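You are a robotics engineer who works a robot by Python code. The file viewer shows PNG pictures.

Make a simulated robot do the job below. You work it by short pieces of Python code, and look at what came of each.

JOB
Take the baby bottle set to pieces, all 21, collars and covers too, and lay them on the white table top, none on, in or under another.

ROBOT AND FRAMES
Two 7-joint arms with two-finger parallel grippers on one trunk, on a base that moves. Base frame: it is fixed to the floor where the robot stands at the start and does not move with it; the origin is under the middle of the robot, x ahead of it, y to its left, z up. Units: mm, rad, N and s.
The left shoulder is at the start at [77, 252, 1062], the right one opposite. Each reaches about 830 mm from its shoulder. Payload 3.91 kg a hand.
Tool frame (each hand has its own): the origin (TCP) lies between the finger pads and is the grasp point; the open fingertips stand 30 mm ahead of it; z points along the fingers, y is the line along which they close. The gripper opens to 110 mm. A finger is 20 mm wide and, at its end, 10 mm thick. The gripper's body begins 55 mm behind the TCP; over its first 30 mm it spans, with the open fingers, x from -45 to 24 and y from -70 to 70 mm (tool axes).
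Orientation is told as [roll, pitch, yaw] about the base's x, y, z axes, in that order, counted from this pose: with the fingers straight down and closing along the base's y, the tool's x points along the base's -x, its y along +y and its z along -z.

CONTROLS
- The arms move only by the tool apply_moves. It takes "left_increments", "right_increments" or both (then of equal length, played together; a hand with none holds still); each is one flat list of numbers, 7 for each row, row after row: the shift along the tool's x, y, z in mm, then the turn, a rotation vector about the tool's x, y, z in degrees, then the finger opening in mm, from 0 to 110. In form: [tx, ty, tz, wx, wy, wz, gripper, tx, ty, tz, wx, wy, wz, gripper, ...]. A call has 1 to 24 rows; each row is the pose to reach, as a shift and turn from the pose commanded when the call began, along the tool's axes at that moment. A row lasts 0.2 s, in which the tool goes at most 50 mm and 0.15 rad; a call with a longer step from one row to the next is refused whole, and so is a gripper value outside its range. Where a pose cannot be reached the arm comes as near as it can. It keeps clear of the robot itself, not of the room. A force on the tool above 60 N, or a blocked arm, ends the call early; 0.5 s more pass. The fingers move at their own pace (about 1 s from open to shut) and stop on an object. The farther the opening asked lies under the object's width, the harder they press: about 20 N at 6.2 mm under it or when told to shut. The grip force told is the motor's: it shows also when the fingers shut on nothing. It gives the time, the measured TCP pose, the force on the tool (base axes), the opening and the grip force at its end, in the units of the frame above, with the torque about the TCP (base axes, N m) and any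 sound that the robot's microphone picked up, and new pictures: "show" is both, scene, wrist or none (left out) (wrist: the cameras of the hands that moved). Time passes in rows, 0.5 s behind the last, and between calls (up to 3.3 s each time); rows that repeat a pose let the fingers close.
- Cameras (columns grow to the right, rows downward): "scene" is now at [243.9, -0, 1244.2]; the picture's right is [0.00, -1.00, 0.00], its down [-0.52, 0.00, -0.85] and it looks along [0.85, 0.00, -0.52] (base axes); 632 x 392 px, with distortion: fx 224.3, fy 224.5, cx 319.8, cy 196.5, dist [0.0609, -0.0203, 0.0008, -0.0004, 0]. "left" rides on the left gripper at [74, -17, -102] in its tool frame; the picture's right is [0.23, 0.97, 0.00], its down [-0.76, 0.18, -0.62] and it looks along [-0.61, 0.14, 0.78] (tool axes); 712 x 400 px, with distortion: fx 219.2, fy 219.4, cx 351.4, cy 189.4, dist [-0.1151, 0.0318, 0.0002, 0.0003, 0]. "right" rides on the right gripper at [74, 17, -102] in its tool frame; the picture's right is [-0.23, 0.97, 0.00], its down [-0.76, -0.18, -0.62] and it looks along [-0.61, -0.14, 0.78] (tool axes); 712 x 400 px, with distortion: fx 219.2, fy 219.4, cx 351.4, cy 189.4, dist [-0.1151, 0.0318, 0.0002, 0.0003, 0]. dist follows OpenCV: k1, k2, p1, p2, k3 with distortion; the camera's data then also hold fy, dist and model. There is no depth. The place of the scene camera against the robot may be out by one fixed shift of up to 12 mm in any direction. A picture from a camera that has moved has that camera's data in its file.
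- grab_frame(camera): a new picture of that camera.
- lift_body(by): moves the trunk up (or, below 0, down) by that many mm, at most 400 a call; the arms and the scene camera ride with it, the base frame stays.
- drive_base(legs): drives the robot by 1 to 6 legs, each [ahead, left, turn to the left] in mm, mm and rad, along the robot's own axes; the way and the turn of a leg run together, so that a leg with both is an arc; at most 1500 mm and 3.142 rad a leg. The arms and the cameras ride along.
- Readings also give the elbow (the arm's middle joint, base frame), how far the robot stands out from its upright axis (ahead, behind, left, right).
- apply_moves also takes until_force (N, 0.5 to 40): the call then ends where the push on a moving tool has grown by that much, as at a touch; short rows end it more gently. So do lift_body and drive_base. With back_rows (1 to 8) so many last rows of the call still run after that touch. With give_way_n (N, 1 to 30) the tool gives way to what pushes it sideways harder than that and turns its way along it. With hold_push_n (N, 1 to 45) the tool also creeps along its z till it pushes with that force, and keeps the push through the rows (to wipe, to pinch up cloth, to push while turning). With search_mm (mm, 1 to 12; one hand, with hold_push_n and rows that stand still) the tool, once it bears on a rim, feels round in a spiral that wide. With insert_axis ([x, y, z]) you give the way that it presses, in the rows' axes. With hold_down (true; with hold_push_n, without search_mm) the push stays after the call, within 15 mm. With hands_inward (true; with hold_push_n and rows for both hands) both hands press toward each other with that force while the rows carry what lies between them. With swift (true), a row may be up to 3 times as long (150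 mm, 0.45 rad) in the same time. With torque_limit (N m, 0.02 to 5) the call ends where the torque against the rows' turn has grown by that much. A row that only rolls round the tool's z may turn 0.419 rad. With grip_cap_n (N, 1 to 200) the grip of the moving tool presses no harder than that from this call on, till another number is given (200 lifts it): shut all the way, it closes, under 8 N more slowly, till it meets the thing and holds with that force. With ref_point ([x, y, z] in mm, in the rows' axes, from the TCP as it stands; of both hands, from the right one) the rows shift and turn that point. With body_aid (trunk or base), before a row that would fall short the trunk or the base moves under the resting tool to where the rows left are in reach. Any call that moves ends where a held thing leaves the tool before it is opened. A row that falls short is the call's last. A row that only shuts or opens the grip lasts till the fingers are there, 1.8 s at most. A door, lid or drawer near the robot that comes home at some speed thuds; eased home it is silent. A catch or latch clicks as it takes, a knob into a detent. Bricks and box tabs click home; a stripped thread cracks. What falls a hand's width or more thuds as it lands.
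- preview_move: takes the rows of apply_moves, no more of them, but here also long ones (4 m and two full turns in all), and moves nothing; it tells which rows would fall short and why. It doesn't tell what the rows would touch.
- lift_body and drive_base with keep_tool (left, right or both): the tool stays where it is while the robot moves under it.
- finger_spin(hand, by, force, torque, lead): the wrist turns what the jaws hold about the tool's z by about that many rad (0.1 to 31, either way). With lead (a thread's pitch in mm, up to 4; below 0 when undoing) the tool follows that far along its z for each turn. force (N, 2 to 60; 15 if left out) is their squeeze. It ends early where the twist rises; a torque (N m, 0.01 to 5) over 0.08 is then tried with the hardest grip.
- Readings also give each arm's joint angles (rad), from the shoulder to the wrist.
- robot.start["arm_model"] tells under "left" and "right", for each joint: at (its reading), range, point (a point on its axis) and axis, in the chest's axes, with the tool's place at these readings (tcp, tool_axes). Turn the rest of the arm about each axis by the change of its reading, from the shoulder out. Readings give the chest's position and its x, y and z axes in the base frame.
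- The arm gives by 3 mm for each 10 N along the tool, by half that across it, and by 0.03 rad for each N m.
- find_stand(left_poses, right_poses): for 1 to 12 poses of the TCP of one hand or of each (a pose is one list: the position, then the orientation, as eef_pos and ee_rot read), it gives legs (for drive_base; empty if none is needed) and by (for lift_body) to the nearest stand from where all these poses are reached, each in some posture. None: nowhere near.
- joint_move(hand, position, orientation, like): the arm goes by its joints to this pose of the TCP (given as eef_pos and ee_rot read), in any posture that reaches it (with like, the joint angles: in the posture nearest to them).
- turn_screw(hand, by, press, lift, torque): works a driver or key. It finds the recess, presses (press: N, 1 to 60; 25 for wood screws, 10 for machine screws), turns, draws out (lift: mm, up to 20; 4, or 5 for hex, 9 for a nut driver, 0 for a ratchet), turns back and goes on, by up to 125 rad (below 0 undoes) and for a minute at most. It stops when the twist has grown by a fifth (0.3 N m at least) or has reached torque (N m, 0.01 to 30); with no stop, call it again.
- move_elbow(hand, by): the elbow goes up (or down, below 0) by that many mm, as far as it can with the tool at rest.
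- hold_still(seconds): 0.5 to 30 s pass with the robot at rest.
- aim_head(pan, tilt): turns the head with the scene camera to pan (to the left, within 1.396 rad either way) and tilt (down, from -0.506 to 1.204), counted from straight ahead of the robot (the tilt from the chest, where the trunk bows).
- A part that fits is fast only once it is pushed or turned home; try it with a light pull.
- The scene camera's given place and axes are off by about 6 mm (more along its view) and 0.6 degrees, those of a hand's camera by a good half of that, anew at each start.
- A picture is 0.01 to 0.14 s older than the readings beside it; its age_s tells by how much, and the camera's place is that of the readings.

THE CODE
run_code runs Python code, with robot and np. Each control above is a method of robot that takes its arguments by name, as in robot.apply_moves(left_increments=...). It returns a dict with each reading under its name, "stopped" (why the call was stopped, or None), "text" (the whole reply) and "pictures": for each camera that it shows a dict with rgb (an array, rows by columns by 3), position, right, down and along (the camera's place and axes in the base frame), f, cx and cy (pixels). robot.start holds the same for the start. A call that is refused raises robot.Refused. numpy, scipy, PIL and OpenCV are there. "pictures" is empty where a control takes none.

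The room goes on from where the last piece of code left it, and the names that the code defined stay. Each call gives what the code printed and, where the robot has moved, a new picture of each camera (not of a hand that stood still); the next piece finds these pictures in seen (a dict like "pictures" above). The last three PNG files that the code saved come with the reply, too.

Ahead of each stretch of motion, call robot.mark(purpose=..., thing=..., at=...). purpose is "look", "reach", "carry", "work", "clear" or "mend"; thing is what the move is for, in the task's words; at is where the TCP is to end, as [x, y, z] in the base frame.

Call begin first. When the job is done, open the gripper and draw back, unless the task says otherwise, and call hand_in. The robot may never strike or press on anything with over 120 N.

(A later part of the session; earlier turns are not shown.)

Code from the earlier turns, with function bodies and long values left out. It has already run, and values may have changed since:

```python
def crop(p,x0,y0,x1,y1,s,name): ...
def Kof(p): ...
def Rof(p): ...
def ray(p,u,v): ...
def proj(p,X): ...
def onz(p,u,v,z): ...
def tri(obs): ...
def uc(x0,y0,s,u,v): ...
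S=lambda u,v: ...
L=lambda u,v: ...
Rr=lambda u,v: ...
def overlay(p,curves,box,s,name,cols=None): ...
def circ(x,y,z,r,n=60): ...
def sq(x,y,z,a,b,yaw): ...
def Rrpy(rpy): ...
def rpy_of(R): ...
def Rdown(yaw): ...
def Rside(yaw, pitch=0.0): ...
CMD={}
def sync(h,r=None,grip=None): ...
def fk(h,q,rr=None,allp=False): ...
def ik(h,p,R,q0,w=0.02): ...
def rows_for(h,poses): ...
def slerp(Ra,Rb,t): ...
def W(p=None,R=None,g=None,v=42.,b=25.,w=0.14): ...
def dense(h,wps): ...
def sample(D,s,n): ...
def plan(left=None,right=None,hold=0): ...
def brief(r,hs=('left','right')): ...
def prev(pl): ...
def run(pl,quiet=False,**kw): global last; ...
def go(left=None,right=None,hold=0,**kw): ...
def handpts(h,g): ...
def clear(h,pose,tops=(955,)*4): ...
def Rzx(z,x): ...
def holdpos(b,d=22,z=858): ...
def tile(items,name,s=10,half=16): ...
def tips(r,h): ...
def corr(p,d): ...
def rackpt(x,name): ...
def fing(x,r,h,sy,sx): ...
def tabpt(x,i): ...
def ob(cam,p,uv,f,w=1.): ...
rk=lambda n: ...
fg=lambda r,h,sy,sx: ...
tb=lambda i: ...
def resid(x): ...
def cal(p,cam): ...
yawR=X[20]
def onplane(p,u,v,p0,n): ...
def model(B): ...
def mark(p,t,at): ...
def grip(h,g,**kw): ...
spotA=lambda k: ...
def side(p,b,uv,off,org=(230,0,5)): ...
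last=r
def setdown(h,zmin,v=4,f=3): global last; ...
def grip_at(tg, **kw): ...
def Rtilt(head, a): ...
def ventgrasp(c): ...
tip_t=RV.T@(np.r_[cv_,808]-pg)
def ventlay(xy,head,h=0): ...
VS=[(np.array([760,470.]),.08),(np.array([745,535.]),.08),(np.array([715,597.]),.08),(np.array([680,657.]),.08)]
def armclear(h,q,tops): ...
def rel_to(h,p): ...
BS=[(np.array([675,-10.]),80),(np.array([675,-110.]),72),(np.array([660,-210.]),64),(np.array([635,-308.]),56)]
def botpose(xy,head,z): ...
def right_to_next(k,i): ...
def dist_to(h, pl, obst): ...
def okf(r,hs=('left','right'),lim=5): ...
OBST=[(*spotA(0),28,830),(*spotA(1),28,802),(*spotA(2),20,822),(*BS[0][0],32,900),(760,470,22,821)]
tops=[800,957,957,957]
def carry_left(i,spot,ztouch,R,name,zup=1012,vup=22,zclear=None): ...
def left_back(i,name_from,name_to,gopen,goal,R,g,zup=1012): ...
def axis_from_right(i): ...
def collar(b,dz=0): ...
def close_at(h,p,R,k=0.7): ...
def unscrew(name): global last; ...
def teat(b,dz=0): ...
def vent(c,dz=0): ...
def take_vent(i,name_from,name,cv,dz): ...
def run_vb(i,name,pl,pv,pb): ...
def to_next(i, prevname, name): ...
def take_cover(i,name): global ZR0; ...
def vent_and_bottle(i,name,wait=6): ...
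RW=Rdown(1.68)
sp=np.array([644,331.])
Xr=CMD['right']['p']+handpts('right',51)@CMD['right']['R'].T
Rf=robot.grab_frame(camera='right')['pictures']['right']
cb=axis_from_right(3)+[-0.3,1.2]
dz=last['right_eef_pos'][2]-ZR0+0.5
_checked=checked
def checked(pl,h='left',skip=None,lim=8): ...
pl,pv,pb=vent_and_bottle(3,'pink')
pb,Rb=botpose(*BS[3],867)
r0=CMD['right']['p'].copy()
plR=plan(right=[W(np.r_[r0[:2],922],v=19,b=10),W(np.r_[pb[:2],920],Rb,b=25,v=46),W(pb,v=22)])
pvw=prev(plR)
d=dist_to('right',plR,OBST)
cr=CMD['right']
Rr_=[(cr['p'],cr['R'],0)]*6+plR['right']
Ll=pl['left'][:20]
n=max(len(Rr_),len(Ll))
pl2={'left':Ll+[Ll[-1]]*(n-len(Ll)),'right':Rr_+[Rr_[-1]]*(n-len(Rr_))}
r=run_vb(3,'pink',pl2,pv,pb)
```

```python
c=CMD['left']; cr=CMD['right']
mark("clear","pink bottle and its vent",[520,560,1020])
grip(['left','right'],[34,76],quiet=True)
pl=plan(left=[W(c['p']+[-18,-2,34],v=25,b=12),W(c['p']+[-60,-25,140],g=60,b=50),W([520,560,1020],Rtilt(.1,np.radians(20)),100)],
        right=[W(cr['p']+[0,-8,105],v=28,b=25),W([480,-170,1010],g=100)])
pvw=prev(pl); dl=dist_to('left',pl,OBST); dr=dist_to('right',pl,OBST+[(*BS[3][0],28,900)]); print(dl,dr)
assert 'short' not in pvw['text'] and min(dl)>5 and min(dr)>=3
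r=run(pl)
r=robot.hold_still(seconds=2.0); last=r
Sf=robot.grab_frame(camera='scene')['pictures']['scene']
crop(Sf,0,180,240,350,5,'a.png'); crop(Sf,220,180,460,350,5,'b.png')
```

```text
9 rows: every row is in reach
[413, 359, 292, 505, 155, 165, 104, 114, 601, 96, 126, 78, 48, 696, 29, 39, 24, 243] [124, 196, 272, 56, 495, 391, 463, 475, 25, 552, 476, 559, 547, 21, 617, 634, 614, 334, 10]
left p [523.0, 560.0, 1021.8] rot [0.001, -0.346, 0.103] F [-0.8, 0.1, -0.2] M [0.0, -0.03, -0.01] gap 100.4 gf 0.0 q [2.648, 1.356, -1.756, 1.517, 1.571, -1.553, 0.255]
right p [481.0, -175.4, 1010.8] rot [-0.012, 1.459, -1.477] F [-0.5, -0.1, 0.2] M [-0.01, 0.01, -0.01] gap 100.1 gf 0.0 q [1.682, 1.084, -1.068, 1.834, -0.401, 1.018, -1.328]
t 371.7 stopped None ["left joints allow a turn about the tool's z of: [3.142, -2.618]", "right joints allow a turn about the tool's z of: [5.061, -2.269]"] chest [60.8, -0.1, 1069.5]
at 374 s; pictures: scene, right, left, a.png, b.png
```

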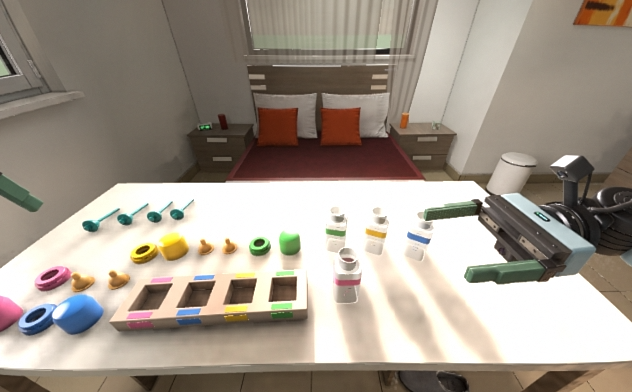

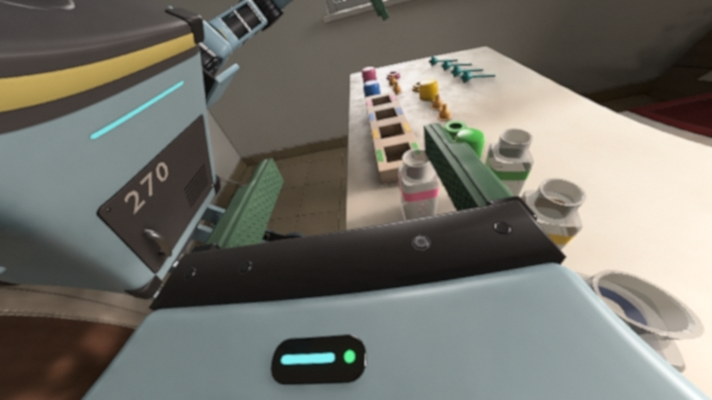

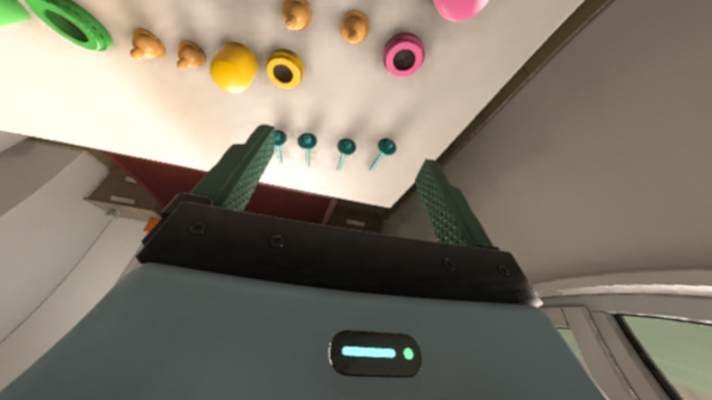

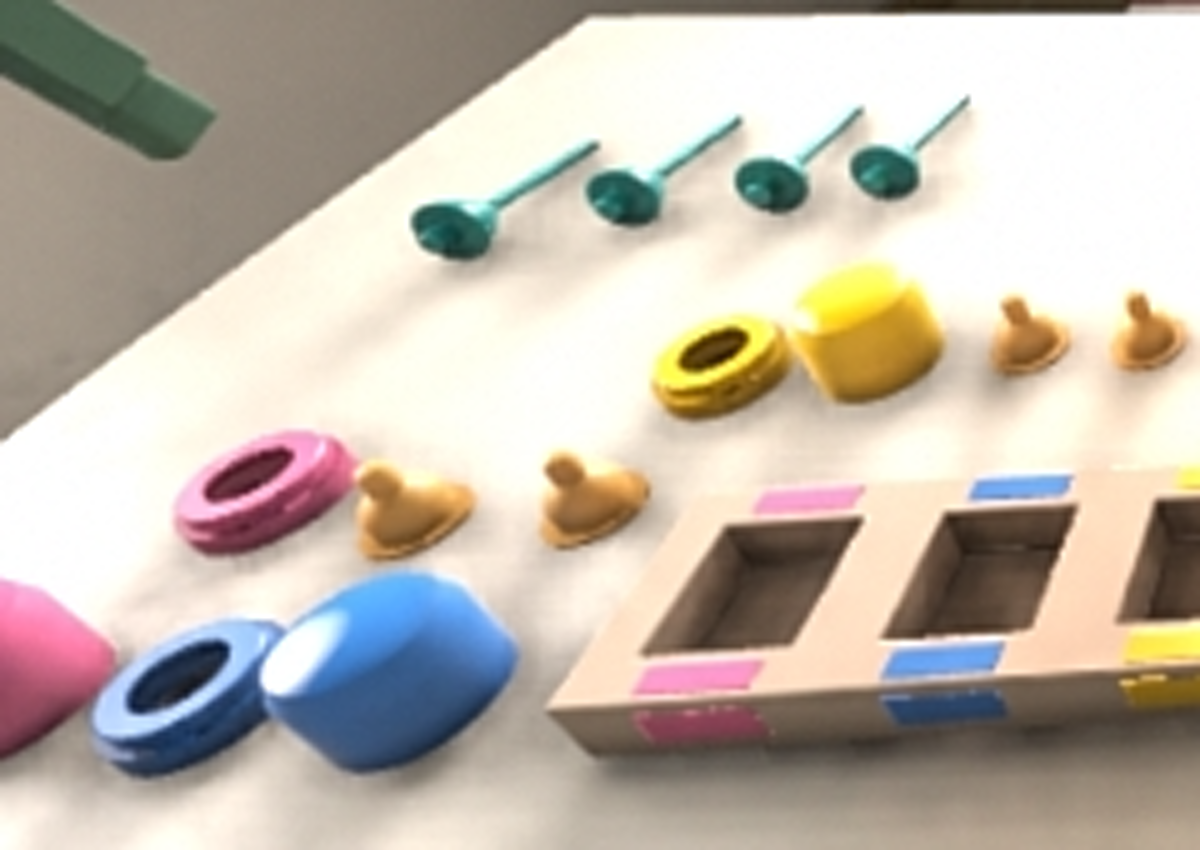

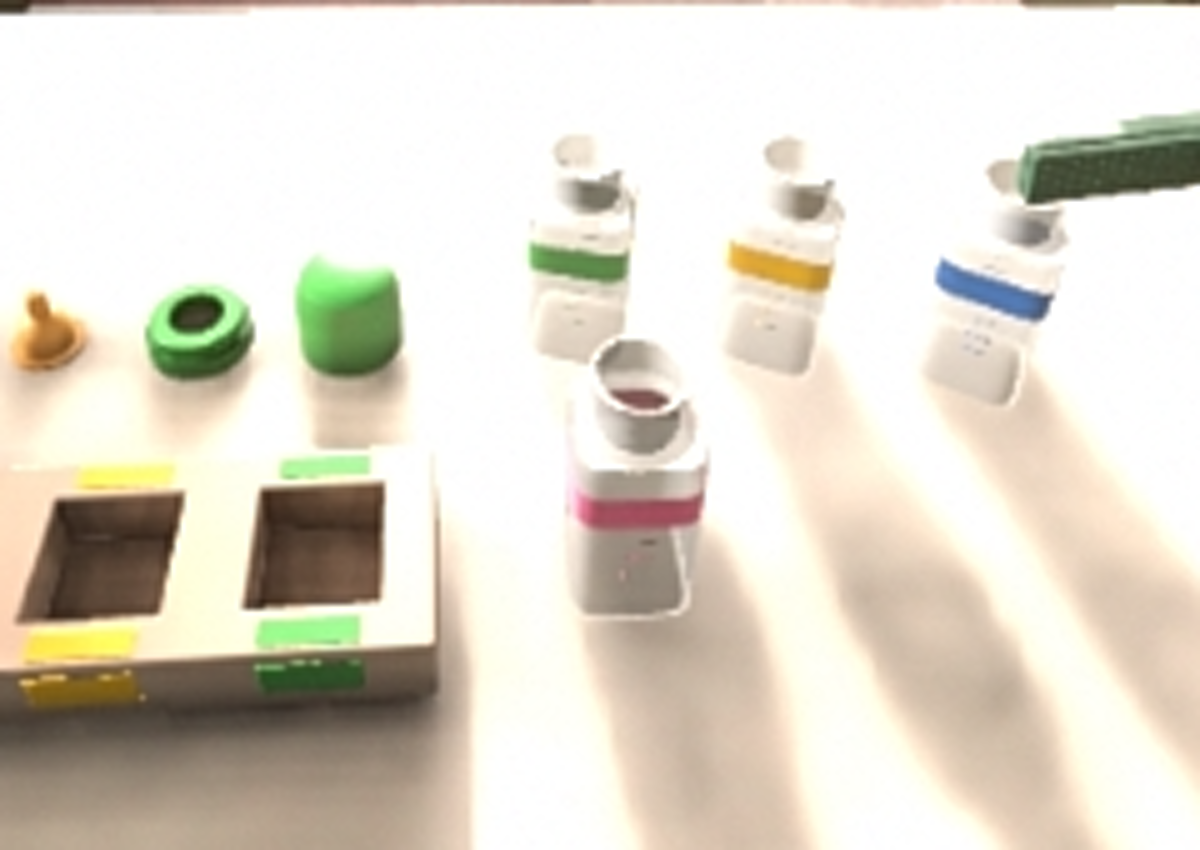

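Request:
hand_in()

```text
Handed in.
```

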